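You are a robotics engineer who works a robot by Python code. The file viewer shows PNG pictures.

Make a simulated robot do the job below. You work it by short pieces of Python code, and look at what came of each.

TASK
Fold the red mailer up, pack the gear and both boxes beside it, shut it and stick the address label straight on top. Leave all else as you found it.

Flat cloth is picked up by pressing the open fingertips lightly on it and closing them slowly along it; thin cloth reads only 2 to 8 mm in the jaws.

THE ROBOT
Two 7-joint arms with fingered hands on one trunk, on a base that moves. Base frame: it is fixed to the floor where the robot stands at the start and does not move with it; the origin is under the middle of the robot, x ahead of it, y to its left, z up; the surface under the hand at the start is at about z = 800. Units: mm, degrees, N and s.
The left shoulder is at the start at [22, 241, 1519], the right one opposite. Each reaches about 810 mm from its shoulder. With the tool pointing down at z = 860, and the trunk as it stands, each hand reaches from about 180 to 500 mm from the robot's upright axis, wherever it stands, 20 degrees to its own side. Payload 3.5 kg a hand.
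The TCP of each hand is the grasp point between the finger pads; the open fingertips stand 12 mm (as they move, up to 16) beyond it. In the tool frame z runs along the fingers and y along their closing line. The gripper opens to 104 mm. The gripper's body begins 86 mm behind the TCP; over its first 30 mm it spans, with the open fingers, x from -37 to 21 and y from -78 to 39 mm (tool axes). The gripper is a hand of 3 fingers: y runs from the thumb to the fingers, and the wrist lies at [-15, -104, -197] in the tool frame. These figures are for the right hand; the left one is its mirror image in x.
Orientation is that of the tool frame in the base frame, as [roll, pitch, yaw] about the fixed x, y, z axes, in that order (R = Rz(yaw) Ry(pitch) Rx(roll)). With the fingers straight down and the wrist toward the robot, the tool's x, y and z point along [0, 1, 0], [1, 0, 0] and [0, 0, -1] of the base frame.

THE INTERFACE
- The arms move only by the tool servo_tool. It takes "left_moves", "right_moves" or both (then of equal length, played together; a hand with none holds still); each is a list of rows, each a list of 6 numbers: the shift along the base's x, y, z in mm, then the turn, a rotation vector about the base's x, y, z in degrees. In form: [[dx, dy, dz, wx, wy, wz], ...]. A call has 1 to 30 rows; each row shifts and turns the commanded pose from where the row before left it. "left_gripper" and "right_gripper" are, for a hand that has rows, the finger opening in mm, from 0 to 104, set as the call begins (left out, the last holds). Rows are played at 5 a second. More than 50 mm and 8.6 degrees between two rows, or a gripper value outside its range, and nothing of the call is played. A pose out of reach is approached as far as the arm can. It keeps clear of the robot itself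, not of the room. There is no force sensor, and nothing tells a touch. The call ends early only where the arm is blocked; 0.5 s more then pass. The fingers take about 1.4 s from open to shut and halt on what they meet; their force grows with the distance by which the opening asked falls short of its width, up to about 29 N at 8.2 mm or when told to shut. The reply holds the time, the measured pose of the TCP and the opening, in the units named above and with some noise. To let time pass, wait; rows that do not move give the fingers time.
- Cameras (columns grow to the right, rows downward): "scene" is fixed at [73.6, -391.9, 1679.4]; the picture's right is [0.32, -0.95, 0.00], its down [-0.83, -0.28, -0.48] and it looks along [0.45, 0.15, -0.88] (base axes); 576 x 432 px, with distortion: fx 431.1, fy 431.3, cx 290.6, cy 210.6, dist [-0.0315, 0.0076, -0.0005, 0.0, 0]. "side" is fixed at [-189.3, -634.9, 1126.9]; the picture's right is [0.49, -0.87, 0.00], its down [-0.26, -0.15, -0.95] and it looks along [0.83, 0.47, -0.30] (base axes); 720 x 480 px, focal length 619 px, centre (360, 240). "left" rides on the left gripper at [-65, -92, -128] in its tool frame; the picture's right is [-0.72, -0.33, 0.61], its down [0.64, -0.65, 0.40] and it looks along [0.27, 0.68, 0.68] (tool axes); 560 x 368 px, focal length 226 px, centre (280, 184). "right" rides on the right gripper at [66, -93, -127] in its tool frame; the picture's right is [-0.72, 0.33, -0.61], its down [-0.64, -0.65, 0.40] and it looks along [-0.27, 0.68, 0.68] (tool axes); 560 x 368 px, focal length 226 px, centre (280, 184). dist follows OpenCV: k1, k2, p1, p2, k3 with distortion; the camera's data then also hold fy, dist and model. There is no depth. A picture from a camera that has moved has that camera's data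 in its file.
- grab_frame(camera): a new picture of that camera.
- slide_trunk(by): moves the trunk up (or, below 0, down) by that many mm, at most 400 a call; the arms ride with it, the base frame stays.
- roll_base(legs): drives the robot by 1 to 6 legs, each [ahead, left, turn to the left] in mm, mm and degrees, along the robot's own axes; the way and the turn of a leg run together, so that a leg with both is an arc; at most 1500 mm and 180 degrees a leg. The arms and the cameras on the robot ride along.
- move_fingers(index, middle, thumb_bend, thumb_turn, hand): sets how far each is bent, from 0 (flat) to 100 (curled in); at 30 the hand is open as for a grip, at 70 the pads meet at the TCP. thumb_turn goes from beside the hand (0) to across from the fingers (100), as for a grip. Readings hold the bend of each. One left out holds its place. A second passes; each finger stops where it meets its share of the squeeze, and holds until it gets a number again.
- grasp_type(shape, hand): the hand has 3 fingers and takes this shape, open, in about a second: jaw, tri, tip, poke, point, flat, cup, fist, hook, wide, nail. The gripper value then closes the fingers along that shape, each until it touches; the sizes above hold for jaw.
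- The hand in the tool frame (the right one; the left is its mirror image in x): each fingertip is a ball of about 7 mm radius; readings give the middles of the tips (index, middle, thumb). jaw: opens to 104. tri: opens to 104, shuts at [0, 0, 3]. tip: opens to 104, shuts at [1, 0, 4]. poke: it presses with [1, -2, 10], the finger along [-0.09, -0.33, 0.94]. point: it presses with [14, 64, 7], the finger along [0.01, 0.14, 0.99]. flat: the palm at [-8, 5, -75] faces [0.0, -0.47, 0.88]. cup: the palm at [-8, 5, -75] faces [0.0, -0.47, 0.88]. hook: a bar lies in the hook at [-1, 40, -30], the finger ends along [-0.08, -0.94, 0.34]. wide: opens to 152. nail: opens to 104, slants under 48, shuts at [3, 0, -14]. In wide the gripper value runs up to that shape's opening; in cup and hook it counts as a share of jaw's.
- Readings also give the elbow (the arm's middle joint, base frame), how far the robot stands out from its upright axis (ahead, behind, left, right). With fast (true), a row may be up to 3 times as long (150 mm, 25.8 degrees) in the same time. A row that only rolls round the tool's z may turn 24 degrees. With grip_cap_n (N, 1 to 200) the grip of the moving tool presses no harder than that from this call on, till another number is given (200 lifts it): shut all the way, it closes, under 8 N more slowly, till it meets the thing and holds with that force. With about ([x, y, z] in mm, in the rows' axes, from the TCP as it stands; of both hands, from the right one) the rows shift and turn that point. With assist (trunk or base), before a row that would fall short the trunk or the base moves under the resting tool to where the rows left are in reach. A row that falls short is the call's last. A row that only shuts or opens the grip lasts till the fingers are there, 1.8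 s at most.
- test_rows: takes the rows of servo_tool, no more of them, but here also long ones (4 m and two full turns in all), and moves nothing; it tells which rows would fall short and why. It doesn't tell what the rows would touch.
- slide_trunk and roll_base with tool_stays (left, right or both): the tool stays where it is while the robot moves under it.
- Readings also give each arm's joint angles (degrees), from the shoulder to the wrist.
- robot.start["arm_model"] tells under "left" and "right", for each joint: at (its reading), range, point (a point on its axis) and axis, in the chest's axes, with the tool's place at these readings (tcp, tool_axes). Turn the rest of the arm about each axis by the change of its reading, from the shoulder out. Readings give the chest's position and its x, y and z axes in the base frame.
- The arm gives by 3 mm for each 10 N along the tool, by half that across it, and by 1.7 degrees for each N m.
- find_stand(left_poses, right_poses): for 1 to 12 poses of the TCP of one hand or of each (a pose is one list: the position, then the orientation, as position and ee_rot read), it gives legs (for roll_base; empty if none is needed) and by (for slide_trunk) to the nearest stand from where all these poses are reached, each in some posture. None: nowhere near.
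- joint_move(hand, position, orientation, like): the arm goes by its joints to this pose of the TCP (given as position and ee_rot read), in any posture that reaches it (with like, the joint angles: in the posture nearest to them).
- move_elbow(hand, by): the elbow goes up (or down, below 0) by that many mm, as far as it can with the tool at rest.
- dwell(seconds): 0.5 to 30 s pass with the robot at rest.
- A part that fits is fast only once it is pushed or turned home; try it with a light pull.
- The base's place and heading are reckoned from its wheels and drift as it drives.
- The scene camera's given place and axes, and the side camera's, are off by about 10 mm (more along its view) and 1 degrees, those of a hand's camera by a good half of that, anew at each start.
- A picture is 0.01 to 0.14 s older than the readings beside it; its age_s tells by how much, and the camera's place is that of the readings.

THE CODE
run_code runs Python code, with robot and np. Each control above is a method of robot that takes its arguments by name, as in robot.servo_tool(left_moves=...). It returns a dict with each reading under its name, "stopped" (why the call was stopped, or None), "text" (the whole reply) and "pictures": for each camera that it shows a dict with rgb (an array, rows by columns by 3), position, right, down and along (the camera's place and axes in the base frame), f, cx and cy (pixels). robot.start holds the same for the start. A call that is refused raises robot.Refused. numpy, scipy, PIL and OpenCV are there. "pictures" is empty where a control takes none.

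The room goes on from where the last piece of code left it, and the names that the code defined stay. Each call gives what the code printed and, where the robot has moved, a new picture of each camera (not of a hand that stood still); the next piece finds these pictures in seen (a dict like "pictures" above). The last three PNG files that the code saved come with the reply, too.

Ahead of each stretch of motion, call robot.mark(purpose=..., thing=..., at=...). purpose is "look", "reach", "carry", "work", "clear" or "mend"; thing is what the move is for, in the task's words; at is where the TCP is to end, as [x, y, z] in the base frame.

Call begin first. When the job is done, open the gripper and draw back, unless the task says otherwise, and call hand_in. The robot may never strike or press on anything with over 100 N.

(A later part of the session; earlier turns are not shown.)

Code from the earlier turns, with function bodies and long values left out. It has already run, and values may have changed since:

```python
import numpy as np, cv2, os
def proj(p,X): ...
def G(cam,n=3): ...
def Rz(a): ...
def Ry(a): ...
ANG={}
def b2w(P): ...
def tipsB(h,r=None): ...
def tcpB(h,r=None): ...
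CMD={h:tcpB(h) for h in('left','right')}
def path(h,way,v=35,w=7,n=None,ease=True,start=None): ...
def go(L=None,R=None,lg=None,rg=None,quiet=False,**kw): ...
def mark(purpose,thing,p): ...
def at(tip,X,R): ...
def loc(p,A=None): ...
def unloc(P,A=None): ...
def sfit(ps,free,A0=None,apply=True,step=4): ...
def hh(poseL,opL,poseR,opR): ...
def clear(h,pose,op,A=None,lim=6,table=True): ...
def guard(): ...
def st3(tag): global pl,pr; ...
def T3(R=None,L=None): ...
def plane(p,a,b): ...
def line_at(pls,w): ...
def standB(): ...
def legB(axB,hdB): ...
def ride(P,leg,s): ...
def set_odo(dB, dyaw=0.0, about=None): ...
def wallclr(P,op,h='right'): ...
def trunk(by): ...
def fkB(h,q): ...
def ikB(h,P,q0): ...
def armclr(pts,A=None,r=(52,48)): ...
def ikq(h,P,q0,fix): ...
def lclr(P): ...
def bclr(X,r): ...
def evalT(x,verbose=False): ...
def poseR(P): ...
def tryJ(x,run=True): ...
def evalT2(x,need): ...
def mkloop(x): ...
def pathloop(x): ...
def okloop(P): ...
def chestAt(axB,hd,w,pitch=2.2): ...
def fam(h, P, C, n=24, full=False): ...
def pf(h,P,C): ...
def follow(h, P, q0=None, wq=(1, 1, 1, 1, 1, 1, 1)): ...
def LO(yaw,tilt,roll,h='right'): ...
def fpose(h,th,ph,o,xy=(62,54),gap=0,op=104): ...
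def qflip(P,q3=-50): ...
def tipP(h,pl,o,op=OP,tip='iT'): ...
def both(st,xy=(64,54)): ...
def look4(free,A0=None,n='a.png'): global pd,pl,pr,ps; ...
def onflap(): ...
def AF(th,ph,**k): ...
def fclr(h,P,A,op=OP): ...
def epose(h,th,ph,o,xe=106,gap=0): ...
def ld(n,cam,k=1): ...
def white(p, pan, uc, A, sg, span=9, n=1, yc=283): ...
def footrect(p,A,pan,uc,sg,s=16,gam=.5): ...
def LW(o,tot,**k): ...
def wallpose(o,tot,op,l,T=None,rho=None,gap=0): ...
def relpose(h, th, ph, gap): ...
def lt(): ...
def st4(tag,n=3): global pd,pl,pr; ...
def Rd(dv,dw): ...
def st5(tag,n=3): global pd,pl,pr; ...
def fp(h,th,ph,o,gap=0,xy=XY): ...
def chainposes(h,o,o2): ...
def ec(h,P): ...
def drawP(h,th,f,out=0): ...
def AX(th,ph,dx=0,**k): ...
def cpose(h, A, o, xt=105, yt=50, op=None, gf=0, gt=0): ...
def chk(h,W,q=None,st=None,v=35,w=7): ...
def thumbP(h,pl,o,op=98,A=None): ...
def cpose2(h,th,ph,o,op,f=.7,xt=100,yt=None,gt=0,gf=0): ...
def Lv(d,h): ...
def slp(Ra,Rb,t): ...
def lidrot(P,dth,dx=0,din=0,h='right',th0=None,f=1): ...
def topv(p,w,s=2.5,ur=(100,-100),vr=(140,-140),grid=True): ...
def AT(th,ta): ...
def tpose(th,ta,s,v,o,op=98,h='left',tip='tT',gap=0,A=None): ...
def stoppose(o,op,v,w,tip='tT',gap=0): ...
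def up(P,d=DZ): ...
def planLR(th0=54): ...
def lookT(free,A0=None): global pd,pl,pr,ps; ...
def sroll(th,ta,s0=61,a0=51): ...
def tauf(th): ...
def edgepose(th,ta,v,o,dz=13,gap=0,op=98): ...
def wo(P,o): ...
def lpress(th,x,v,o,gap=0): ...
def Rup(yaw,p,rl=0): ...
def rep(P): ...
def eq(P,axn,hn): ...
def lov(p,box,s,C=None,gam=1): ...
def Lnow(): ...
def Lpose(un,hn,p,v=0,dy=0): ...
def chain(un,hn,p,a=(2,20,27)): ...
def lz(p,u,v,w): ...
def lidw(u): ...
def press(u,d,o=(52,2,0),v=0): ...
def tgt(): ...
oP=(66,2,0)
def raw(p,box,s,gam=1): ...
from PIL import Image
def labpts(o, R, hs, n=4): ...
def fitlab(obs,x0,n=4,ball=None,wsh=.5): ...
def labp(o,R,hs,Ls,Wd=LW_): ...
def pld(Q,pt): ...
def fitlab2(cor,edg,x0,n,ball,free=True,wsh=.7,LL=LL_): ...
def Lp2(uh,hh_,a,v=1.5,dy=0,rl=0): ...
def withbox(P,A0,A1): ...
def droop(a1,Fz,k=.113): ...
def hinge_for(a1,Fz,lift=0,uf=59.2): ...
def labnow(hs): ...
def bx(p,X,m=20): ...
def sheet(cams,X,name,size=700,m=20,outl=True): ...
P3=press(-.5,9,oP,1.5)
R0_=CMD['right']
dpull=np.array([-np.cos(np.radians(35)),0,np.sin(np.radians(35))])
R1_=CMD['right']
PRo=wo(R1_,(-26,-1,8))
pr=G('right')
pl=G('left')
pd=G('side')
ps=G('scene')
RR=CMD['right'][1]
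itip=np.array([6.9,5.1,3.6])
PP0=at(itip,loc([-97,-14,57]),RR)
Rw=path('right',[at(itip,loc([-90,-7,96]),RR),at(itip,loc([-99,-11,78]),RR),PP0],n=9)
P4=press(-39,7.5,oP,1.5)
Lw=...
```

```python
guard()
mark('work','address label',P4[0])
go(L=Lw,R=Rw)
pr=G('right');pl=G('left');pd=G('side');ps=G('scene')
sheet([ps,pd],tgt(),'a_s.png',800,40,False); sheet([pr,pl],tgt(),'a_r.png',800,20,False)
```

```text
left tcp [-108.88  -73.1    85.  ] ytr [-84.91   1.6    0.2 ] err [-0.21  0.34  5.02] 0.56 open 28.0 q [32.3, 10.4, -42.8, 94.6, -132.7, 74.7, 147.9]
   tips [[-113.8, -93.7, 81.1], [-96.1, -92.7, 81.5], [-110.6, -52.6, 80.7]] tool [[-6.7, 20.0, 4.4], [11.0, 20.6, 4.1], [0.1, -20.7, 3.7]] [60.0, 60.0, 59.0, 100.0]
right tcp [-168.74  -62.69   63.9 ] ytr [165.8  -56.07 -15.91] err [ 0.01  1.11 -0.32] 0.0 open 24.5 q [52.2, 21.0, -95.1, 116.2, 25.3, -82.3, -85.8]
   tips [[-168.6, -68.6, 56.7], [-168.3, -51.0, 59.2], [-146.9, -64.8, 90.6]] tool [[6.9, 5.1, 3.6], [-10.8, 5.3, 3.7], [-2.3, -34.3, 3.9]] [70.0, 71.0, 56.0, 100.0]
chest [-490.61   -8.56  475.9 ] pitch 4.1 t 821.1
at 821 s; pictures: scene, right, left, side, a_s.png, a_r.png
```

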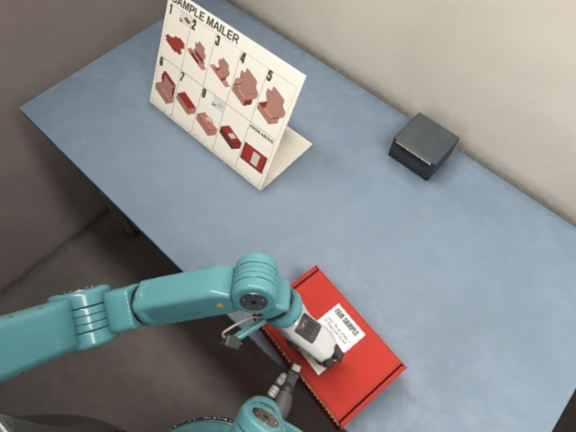

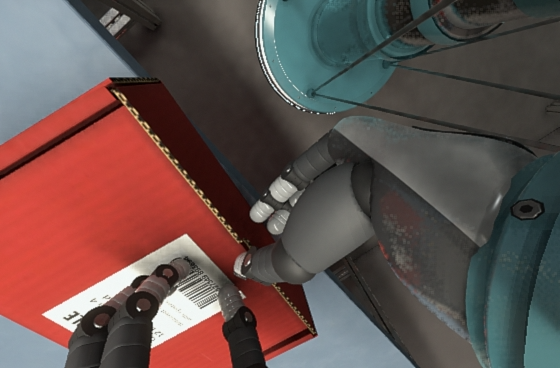

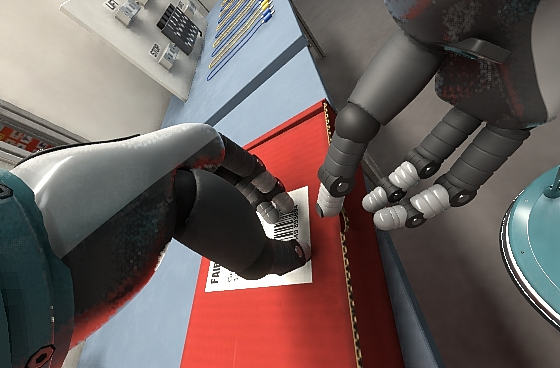

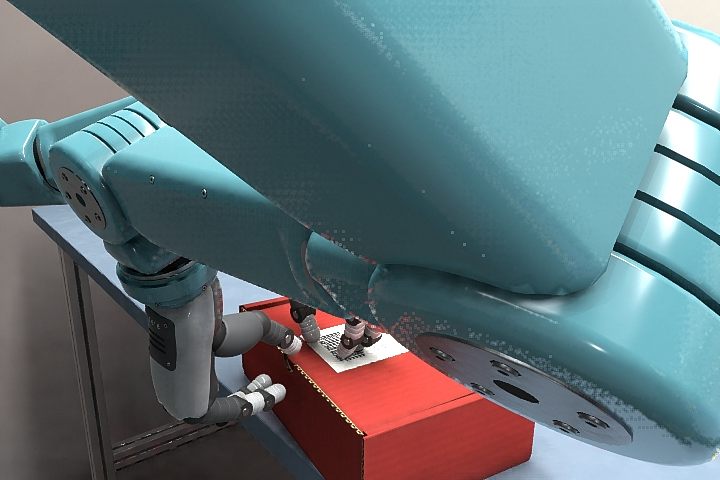

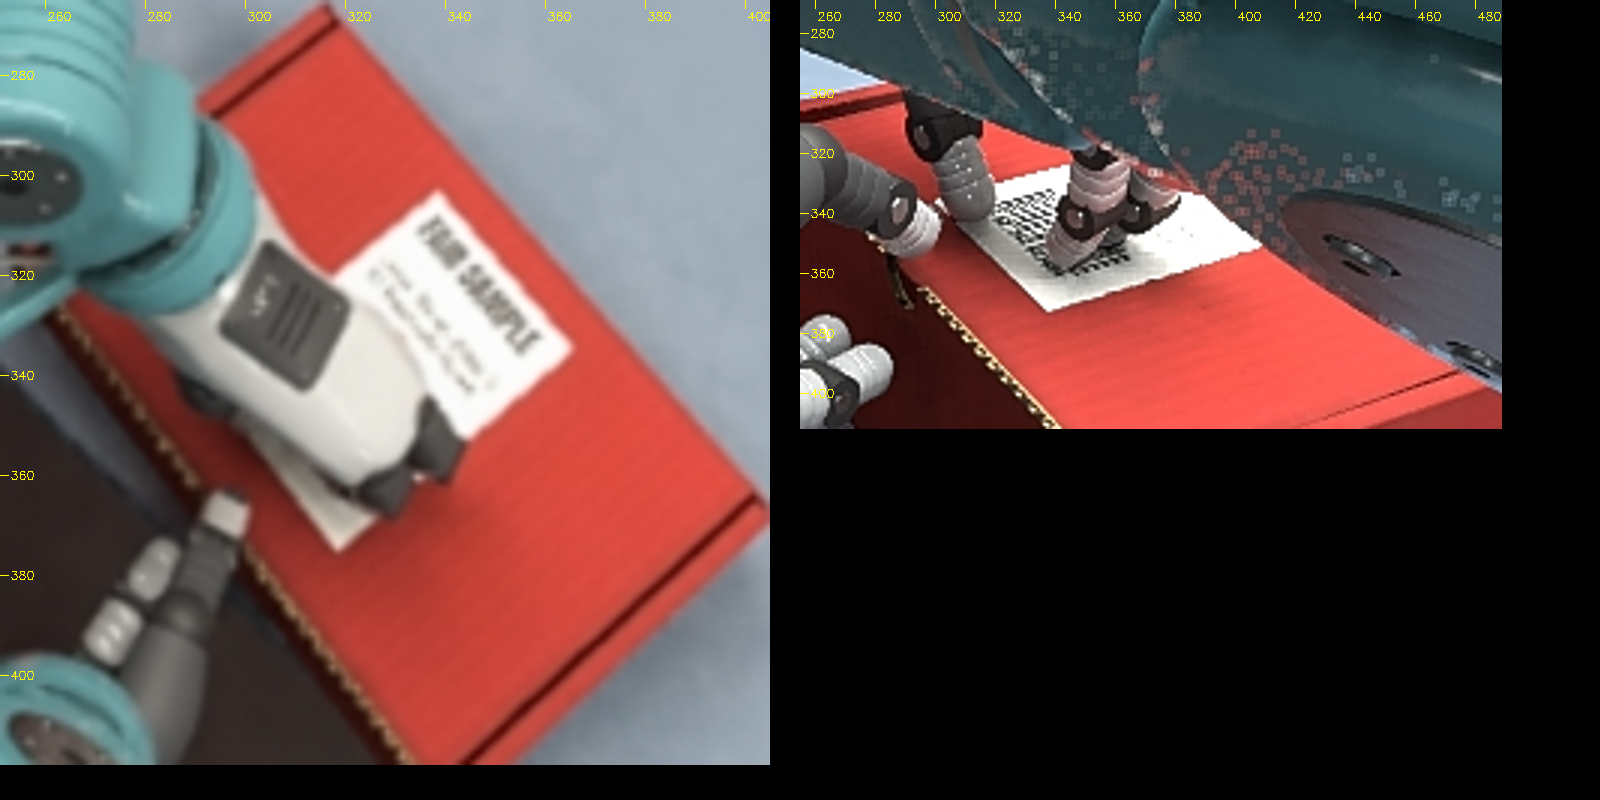

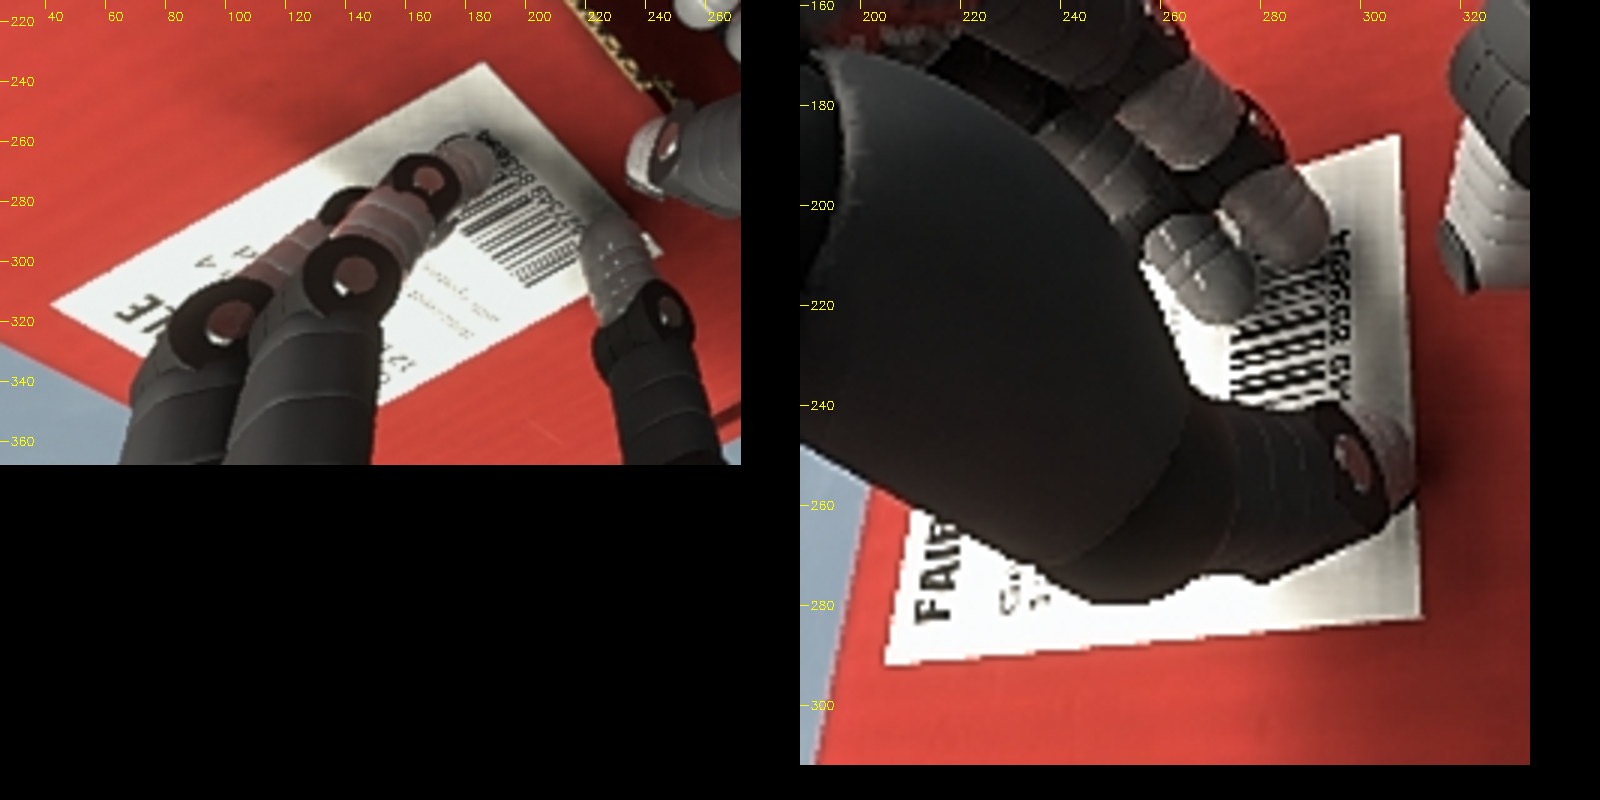

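```python
guard()
dp=np.array([np.cos(np.radians(9)),np.sin(np.radians(9)),0])
PL1=press(-37,-42,oP,14); PL2=(np.array([-70.,75,215]),Rz(18)@PL1[1])
PP1=wo(PP0,dp*12); PP2=wo(PP0,dp*55)
L1=path('left',[press(-39,-14,oP,2),PL1],n=4,ease=False); R1=path('right',[wo(PP0,dp*1),PP1],n=4,ease=False)
L2=path('left',[PL2],start=PL1,n=9); R2=path('right',[PP2],start=PP1,n=9)
print(chk('left',[PL1,PL2]),min(hh(a,60,b,45)[1] for a,b in zip(L1+L2,R1+R2)))
mark('clear','address label',PL1[0])
go(L=L1,R=R1,quiet=True)
mark('mend','red mailer',PP2[0])
go(L=L2,R=R2,lg=104)
pr=G('right');pl=G('left');pd=G('side');ps=G('scene')
sfit([ps,pd,pr,pl],['du','dv','yaw'],A0={**ANG,'du':-29,'dv':-94,'yaw':-14})
for c in([-80,-122,0],[-80,122,0]):
    c=loc(c); print('corner margin',round(c[0]-(-146.5+.167*c[1]),1))
sheet([ps,pd],tgt(),'a_s.png',800,40); sheet([pr,pl],tgt(),'a_r.png',800,20)
```

```text
[([35, 12, -40, 100, -130, 81, 151], 'e', 0.0, 'dq', 3, 'q6', 77), ([34, 28, -22, 117, -122, 91, 165], 'e', 0.0, 'dq', 5, 'q6', 83)] 33.8
left tcp [-70.7   75.03 214.2 ] ytr [-66.9   1.6   0.1] err [-0.7   0.03 -0.8 ] 0.53 open 102.7 q [34.0, 27.4, -22.5, 117.1, -122.7, 91.2, 164.8]
   tips [[-54.2, 20.2, 213.1], [-37.7, 24.2, 212.2], [-94.2, 130.1, 210.1]] tool [[-6.3, 56.9, 2.7], [10.4, 59.6, 3.7], [0.0, -59.9, 2.4]] [31.0, 30.0, 30.0, 97.0]
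right tcp [-114.12  -72.68   62.6 ] ytr [165.5  -55.95 -16.04] err [ 0.4   0.25 -1.62] 0.23 open 24.5 q [55.9, 21.2, -92.1, 108.3, 31.3, -76.3, -92.2]
   tips [[-114.0, -78.5, 55.4], [-113.7, -61.0, 57.9], [-92.2, -75.0, 89.3]] tool [[6.9, 5.1, 3.6], [-10.8, 5.3, 3.7], [-2.3, -34.3, 3.9]] [70.0, 71.0, 55.0, 100.0]
chest [-489.7    -7.62  476.  ] pitch 4.2 t 825.5
{'du': -25.9, 'dv': -90.0, 'yaw': -12.4} cost 2423 -> 739
corner margin 48.3
corner margin 60.9
at 826 s; pictures: scene, right, left, side, a_s.png, a_r.png
```

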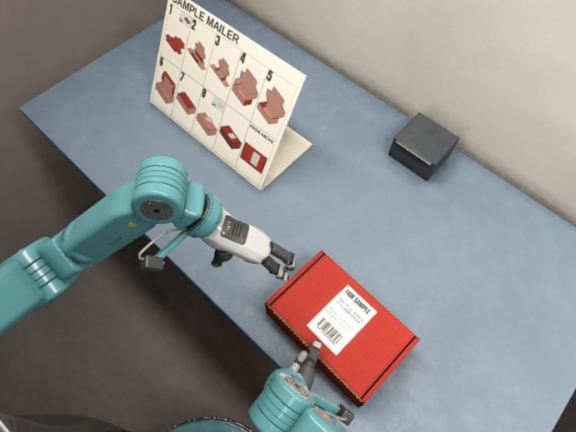

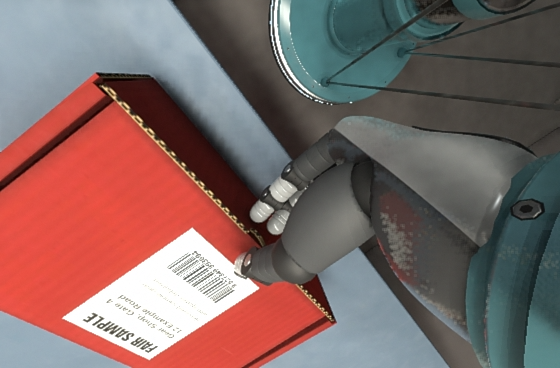

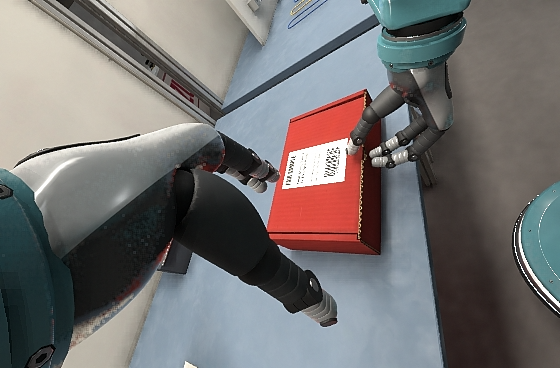

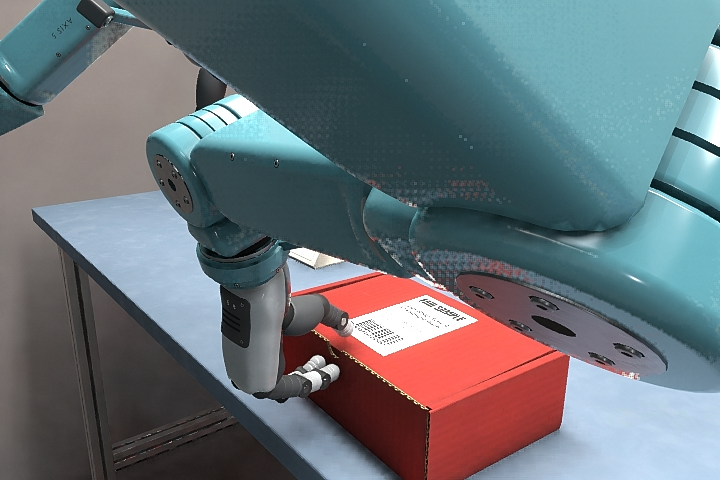

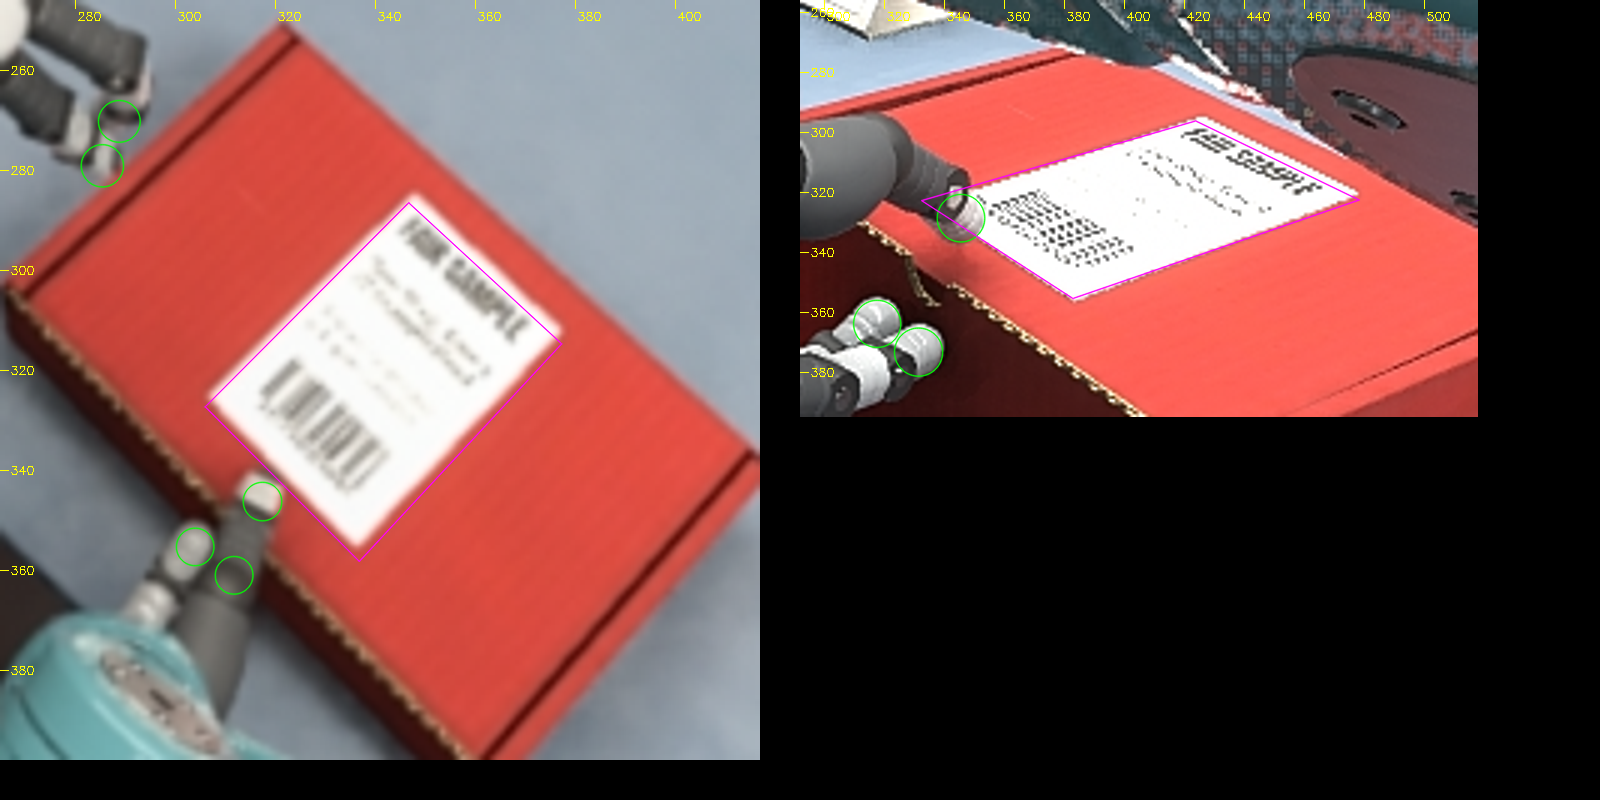

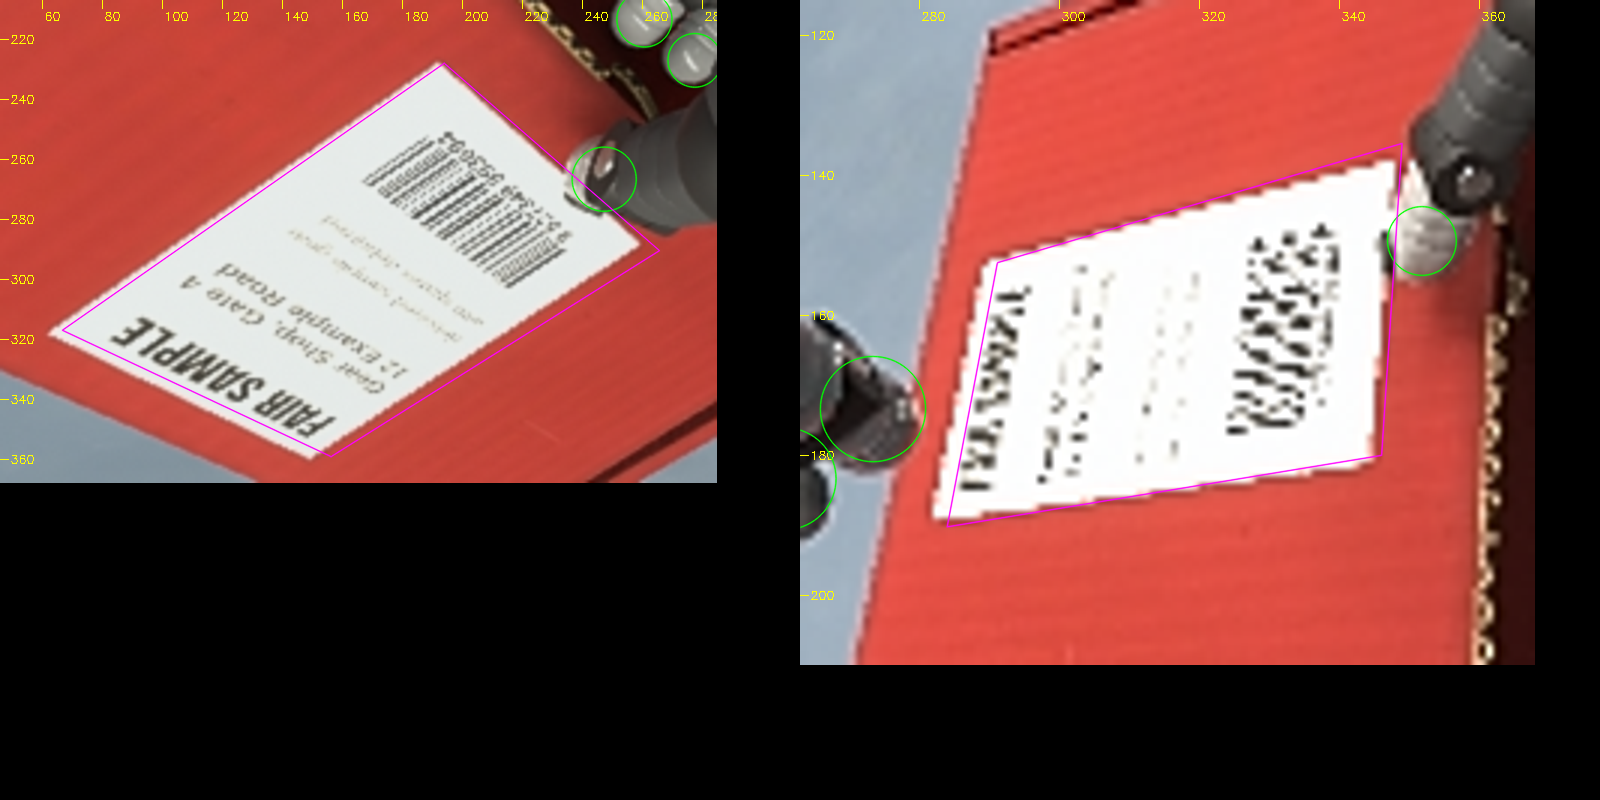

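```python
guard()
CMD['right']=tcpB('right'); RR=CMD['right'][1]
PA=wo(CMD['right'],(-26,-14,42))
PB=(np.array([-130.,-270,200]),Rz(ANG['yaw'])@Ry(10)@Rz(-ANG['yaw'])@RR)
PM=(np.array([-150.,-150,160]),slp(RR,PB[1],.4))
Ra=path('right',[wo(CMD['right'],(-12,-2,10)),PA],n=4,ease=False); Rb=path('right',[PM,PB],start=PA,v=35)
c=chk('right',[PA,PM,PB]); print(c)
rad=[round(float(np.linalg.norm((w[0]+w[1]@[-15,-104,-197])[:2]-[-518.7,-4.3]))) for w in Ra+Rb]; print(rad)
cl=[clear('right',w,0,lim=4) for w in Ra]+[clear('right',w,min(104,20*(i+2)),lim=10) for i,w in enumerate(Rb)]; print(cl)
ok=all(x[2]<1 and x[0][3]<141 for x in c) and min(rad)>240 and not any(cl[1:]); print(ok)
if ok:
    mark('clear','red mailer',PB[0])
    go(R=Ra,quiet=True); go(R=Rb,rg=104)
    pr=G('right');pl=G('left');pd=G('side');ps=G('scene')
    Image.fromarray(pd['rgb']).resize((1440,960),Image.LANCZOS).save('a_d.png')
    Image.fromarray(ps['rgb']).resize((1152,864),Image.LANCZOS).save('a_s.png')
```

```text
[([58, 24, -91, 120, 33, -84, -89], 'e', 0.0, 'dq', 6, 'q6', 80), ([63, 39, -84, 132, 48, -85, -93], 'e', 0.0, 'dq', 5, 'q6', 85), ([69, 61, -75, 128, 72, -78, -117], 'e', 0.0, 'dq', 7, 'q6', 78)]
[296, 289, 284, 282, 287, 296, 311, 330, 354, 379, 404, 425]
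[{}, {}, {}, {}, {}, {}, {}, {}, {}, {}, {}, {}]
True
right tcp [-131.21 -269.59  201.9 ] ytr [165.92 -46.23 -15.57] err [-1.21  0.41  1.9 ] 0.28 open 95.4 q [69.0, 60.9, -74.7, 129.0, 71.7, -77.8, -116.3]
   tips [[-168.6, -265.2, 157.4], [-166.7, -248.6, 158.7], [-90.2, -279.5, 243.2]] tool [[5.7, 58.0, 2.4], [-10.9, 58.5, 4.4], [0.2, -59.0, 1.9]] [32.0, 30.0, 34.0, 97.0]
chest [-489.7    -7.62  476.  ] pitch 4.2 t 828.8
at 833 s; pictures: scene, right, side, a_d.png, a_s.png
```

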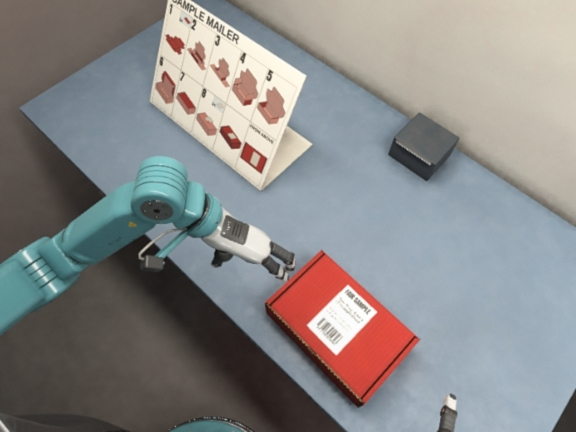

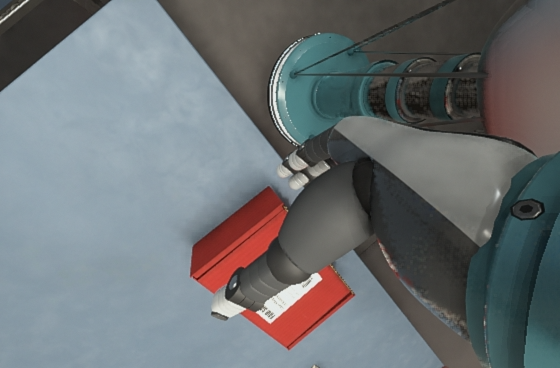

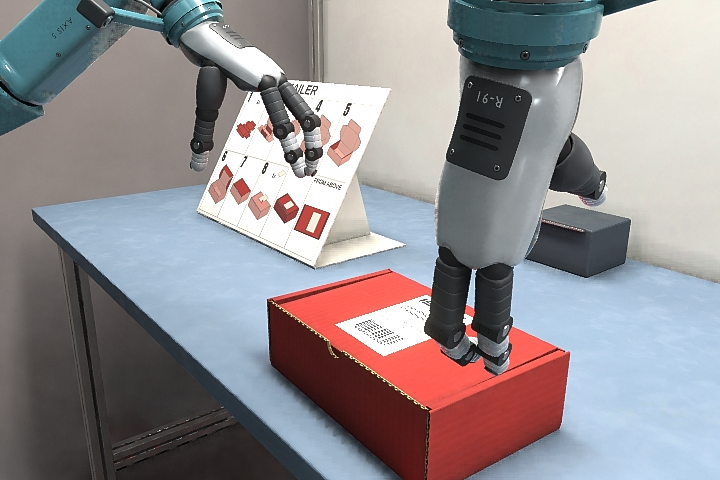

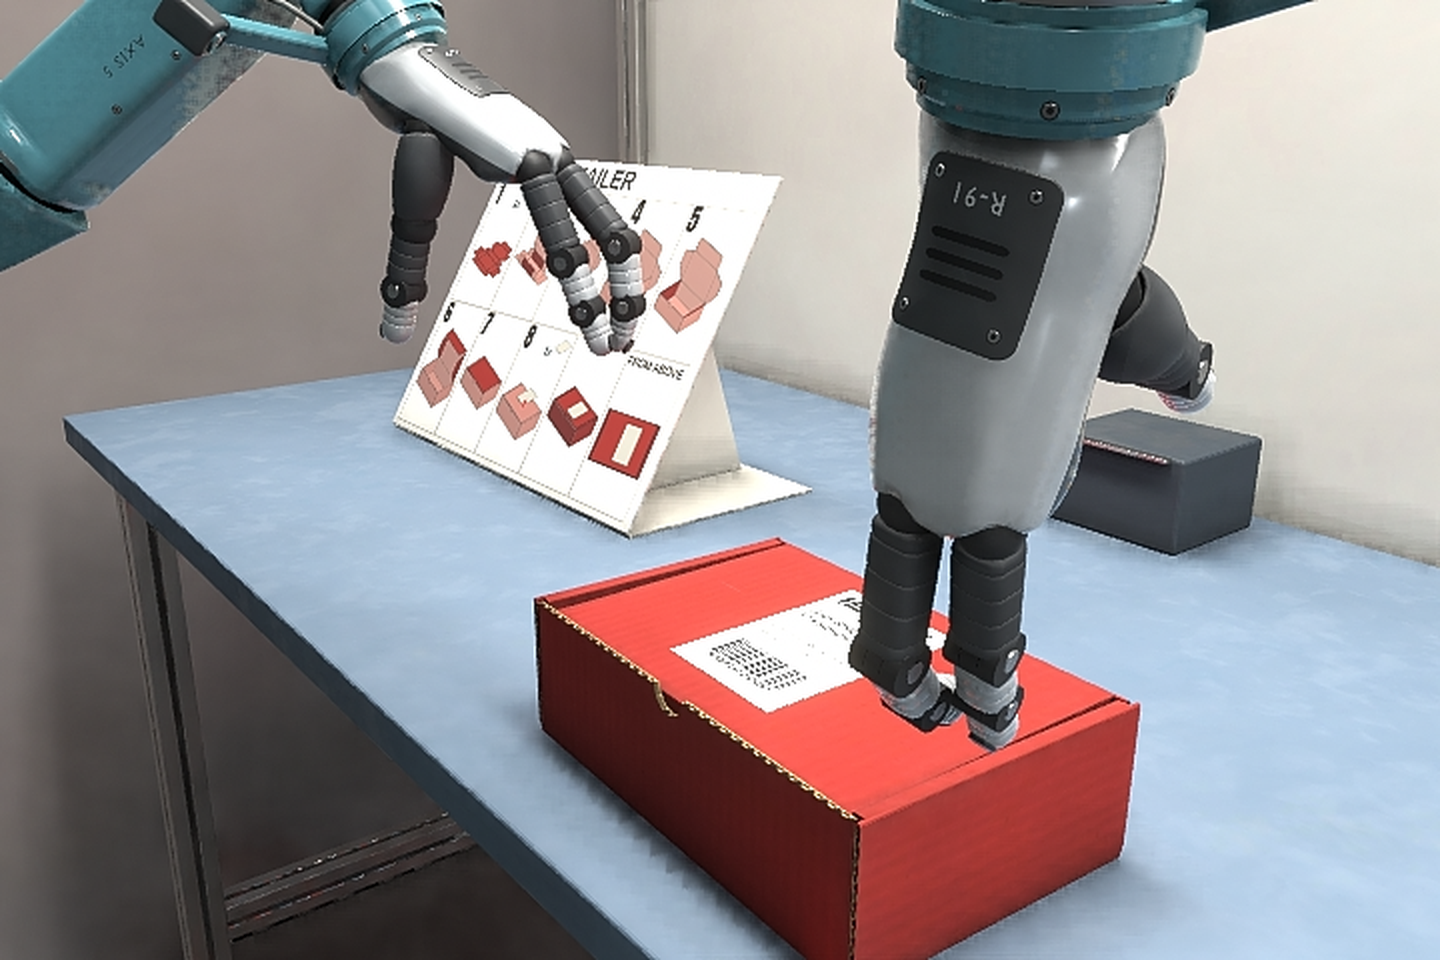

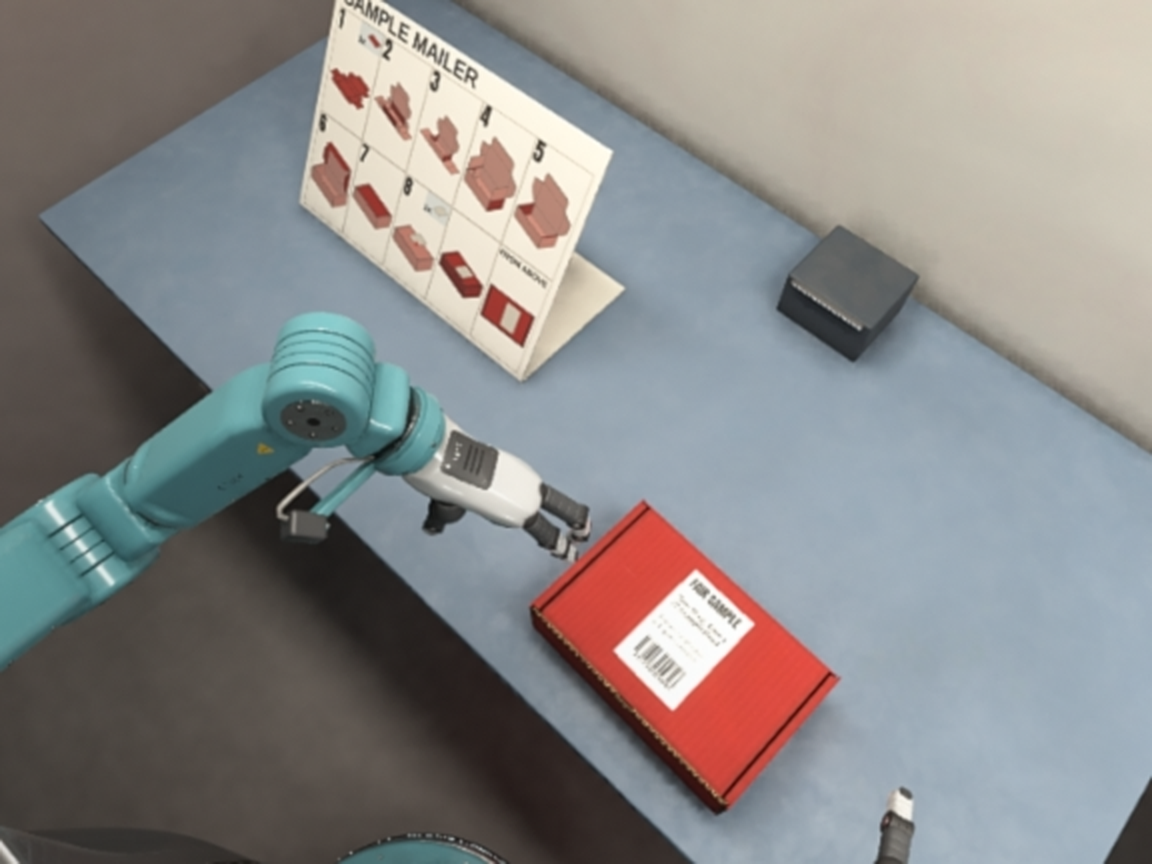

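```python
guard()
ps=G('scene',5)
g=np.array([[loc([u,v,76]) for v in np.arange(140,-140,-.5)] for u in np.arange(100,-100,-.5)])
q=proj(ps,b2w(g.reshape(-1,3))).reshape(g.shape[0],g.shape[1],2).astype(np.float32)
top=cv2.remap(ps['rgb'],q[...,0],q[...,1],cv2.INTER_CUBIC)
wht=((top[...,2]>160)&(top[...,0]>200)).astype(np.uint8); wht=cv2.morphologyEx(wht,cv2.MORPH_CLOSE,np.ones((25,25),np.uint8))
red=((top[...,0].astype(int)-top[...,2]>70)&(top[...,0]>140)).astype(np.uint8); red=cv2.morphologyEx(red|wht,cv2.MORPH_CLOSE,np.ones((15,15),np.uint8))
for nm,m in(('label',wht),('box top',red)):
    c=max(cv2.findContours(m,cv2.RETR_EXTERNAL,cv2.CHAIN_APPROX_NONE)[0],key=cv2.contourArea); (cx_,cy_),(w_,h_),a_=cv2.minAreaRect(c)
    print(nm,'centre u,v',round(100-cy_/2,1),round(140-cx_/2,1),'size',round(w_/2,1),round(h_/2,1),'angle',round((a_+45)%90-45,1))
print(clear('left',tcpB('left'),104,lim=130).popitem() if False else list(clear('left',tcpB('left'),104,lim=200).items())[:1],list(clear('right',tcpB('right'),104,lim=200).items())[:1])
im=Image.new('RGB',(1720,440)); im.paste(Image.fromarray(robot.start['pictures']['scene']['rgb']),(0,0)); im.paste(Image.fromarray(ps['rgb']),(578,0)); im.paste(Image.fromarray(top),(1158,0)); im.save('a_s.png')
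```

```text
label centre u,v 5.5 5.2 size 117.0 77.5 angle 0.0
box top centre u,v 1.0 3.8 size 159.0 254.5 angle 0.0
[('mT-sL', 126.8)] [('mT-oR', 95.0)]
at 836 s; pictures: a_s.png
```

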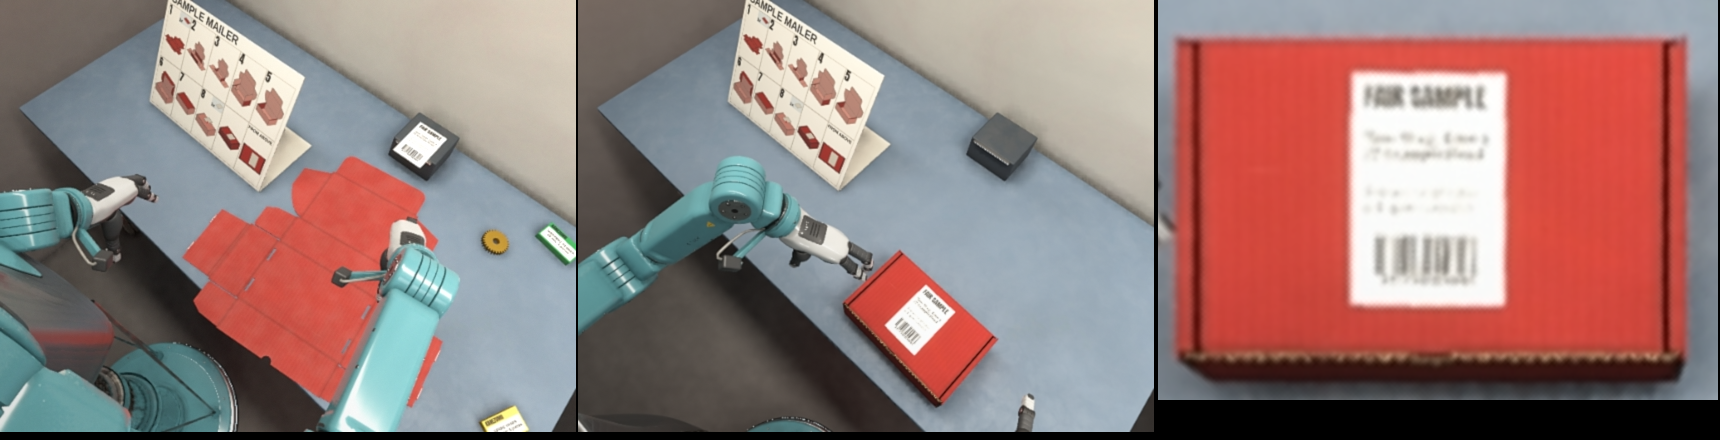

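Request:
hand_in()

```text
Handed in.
```

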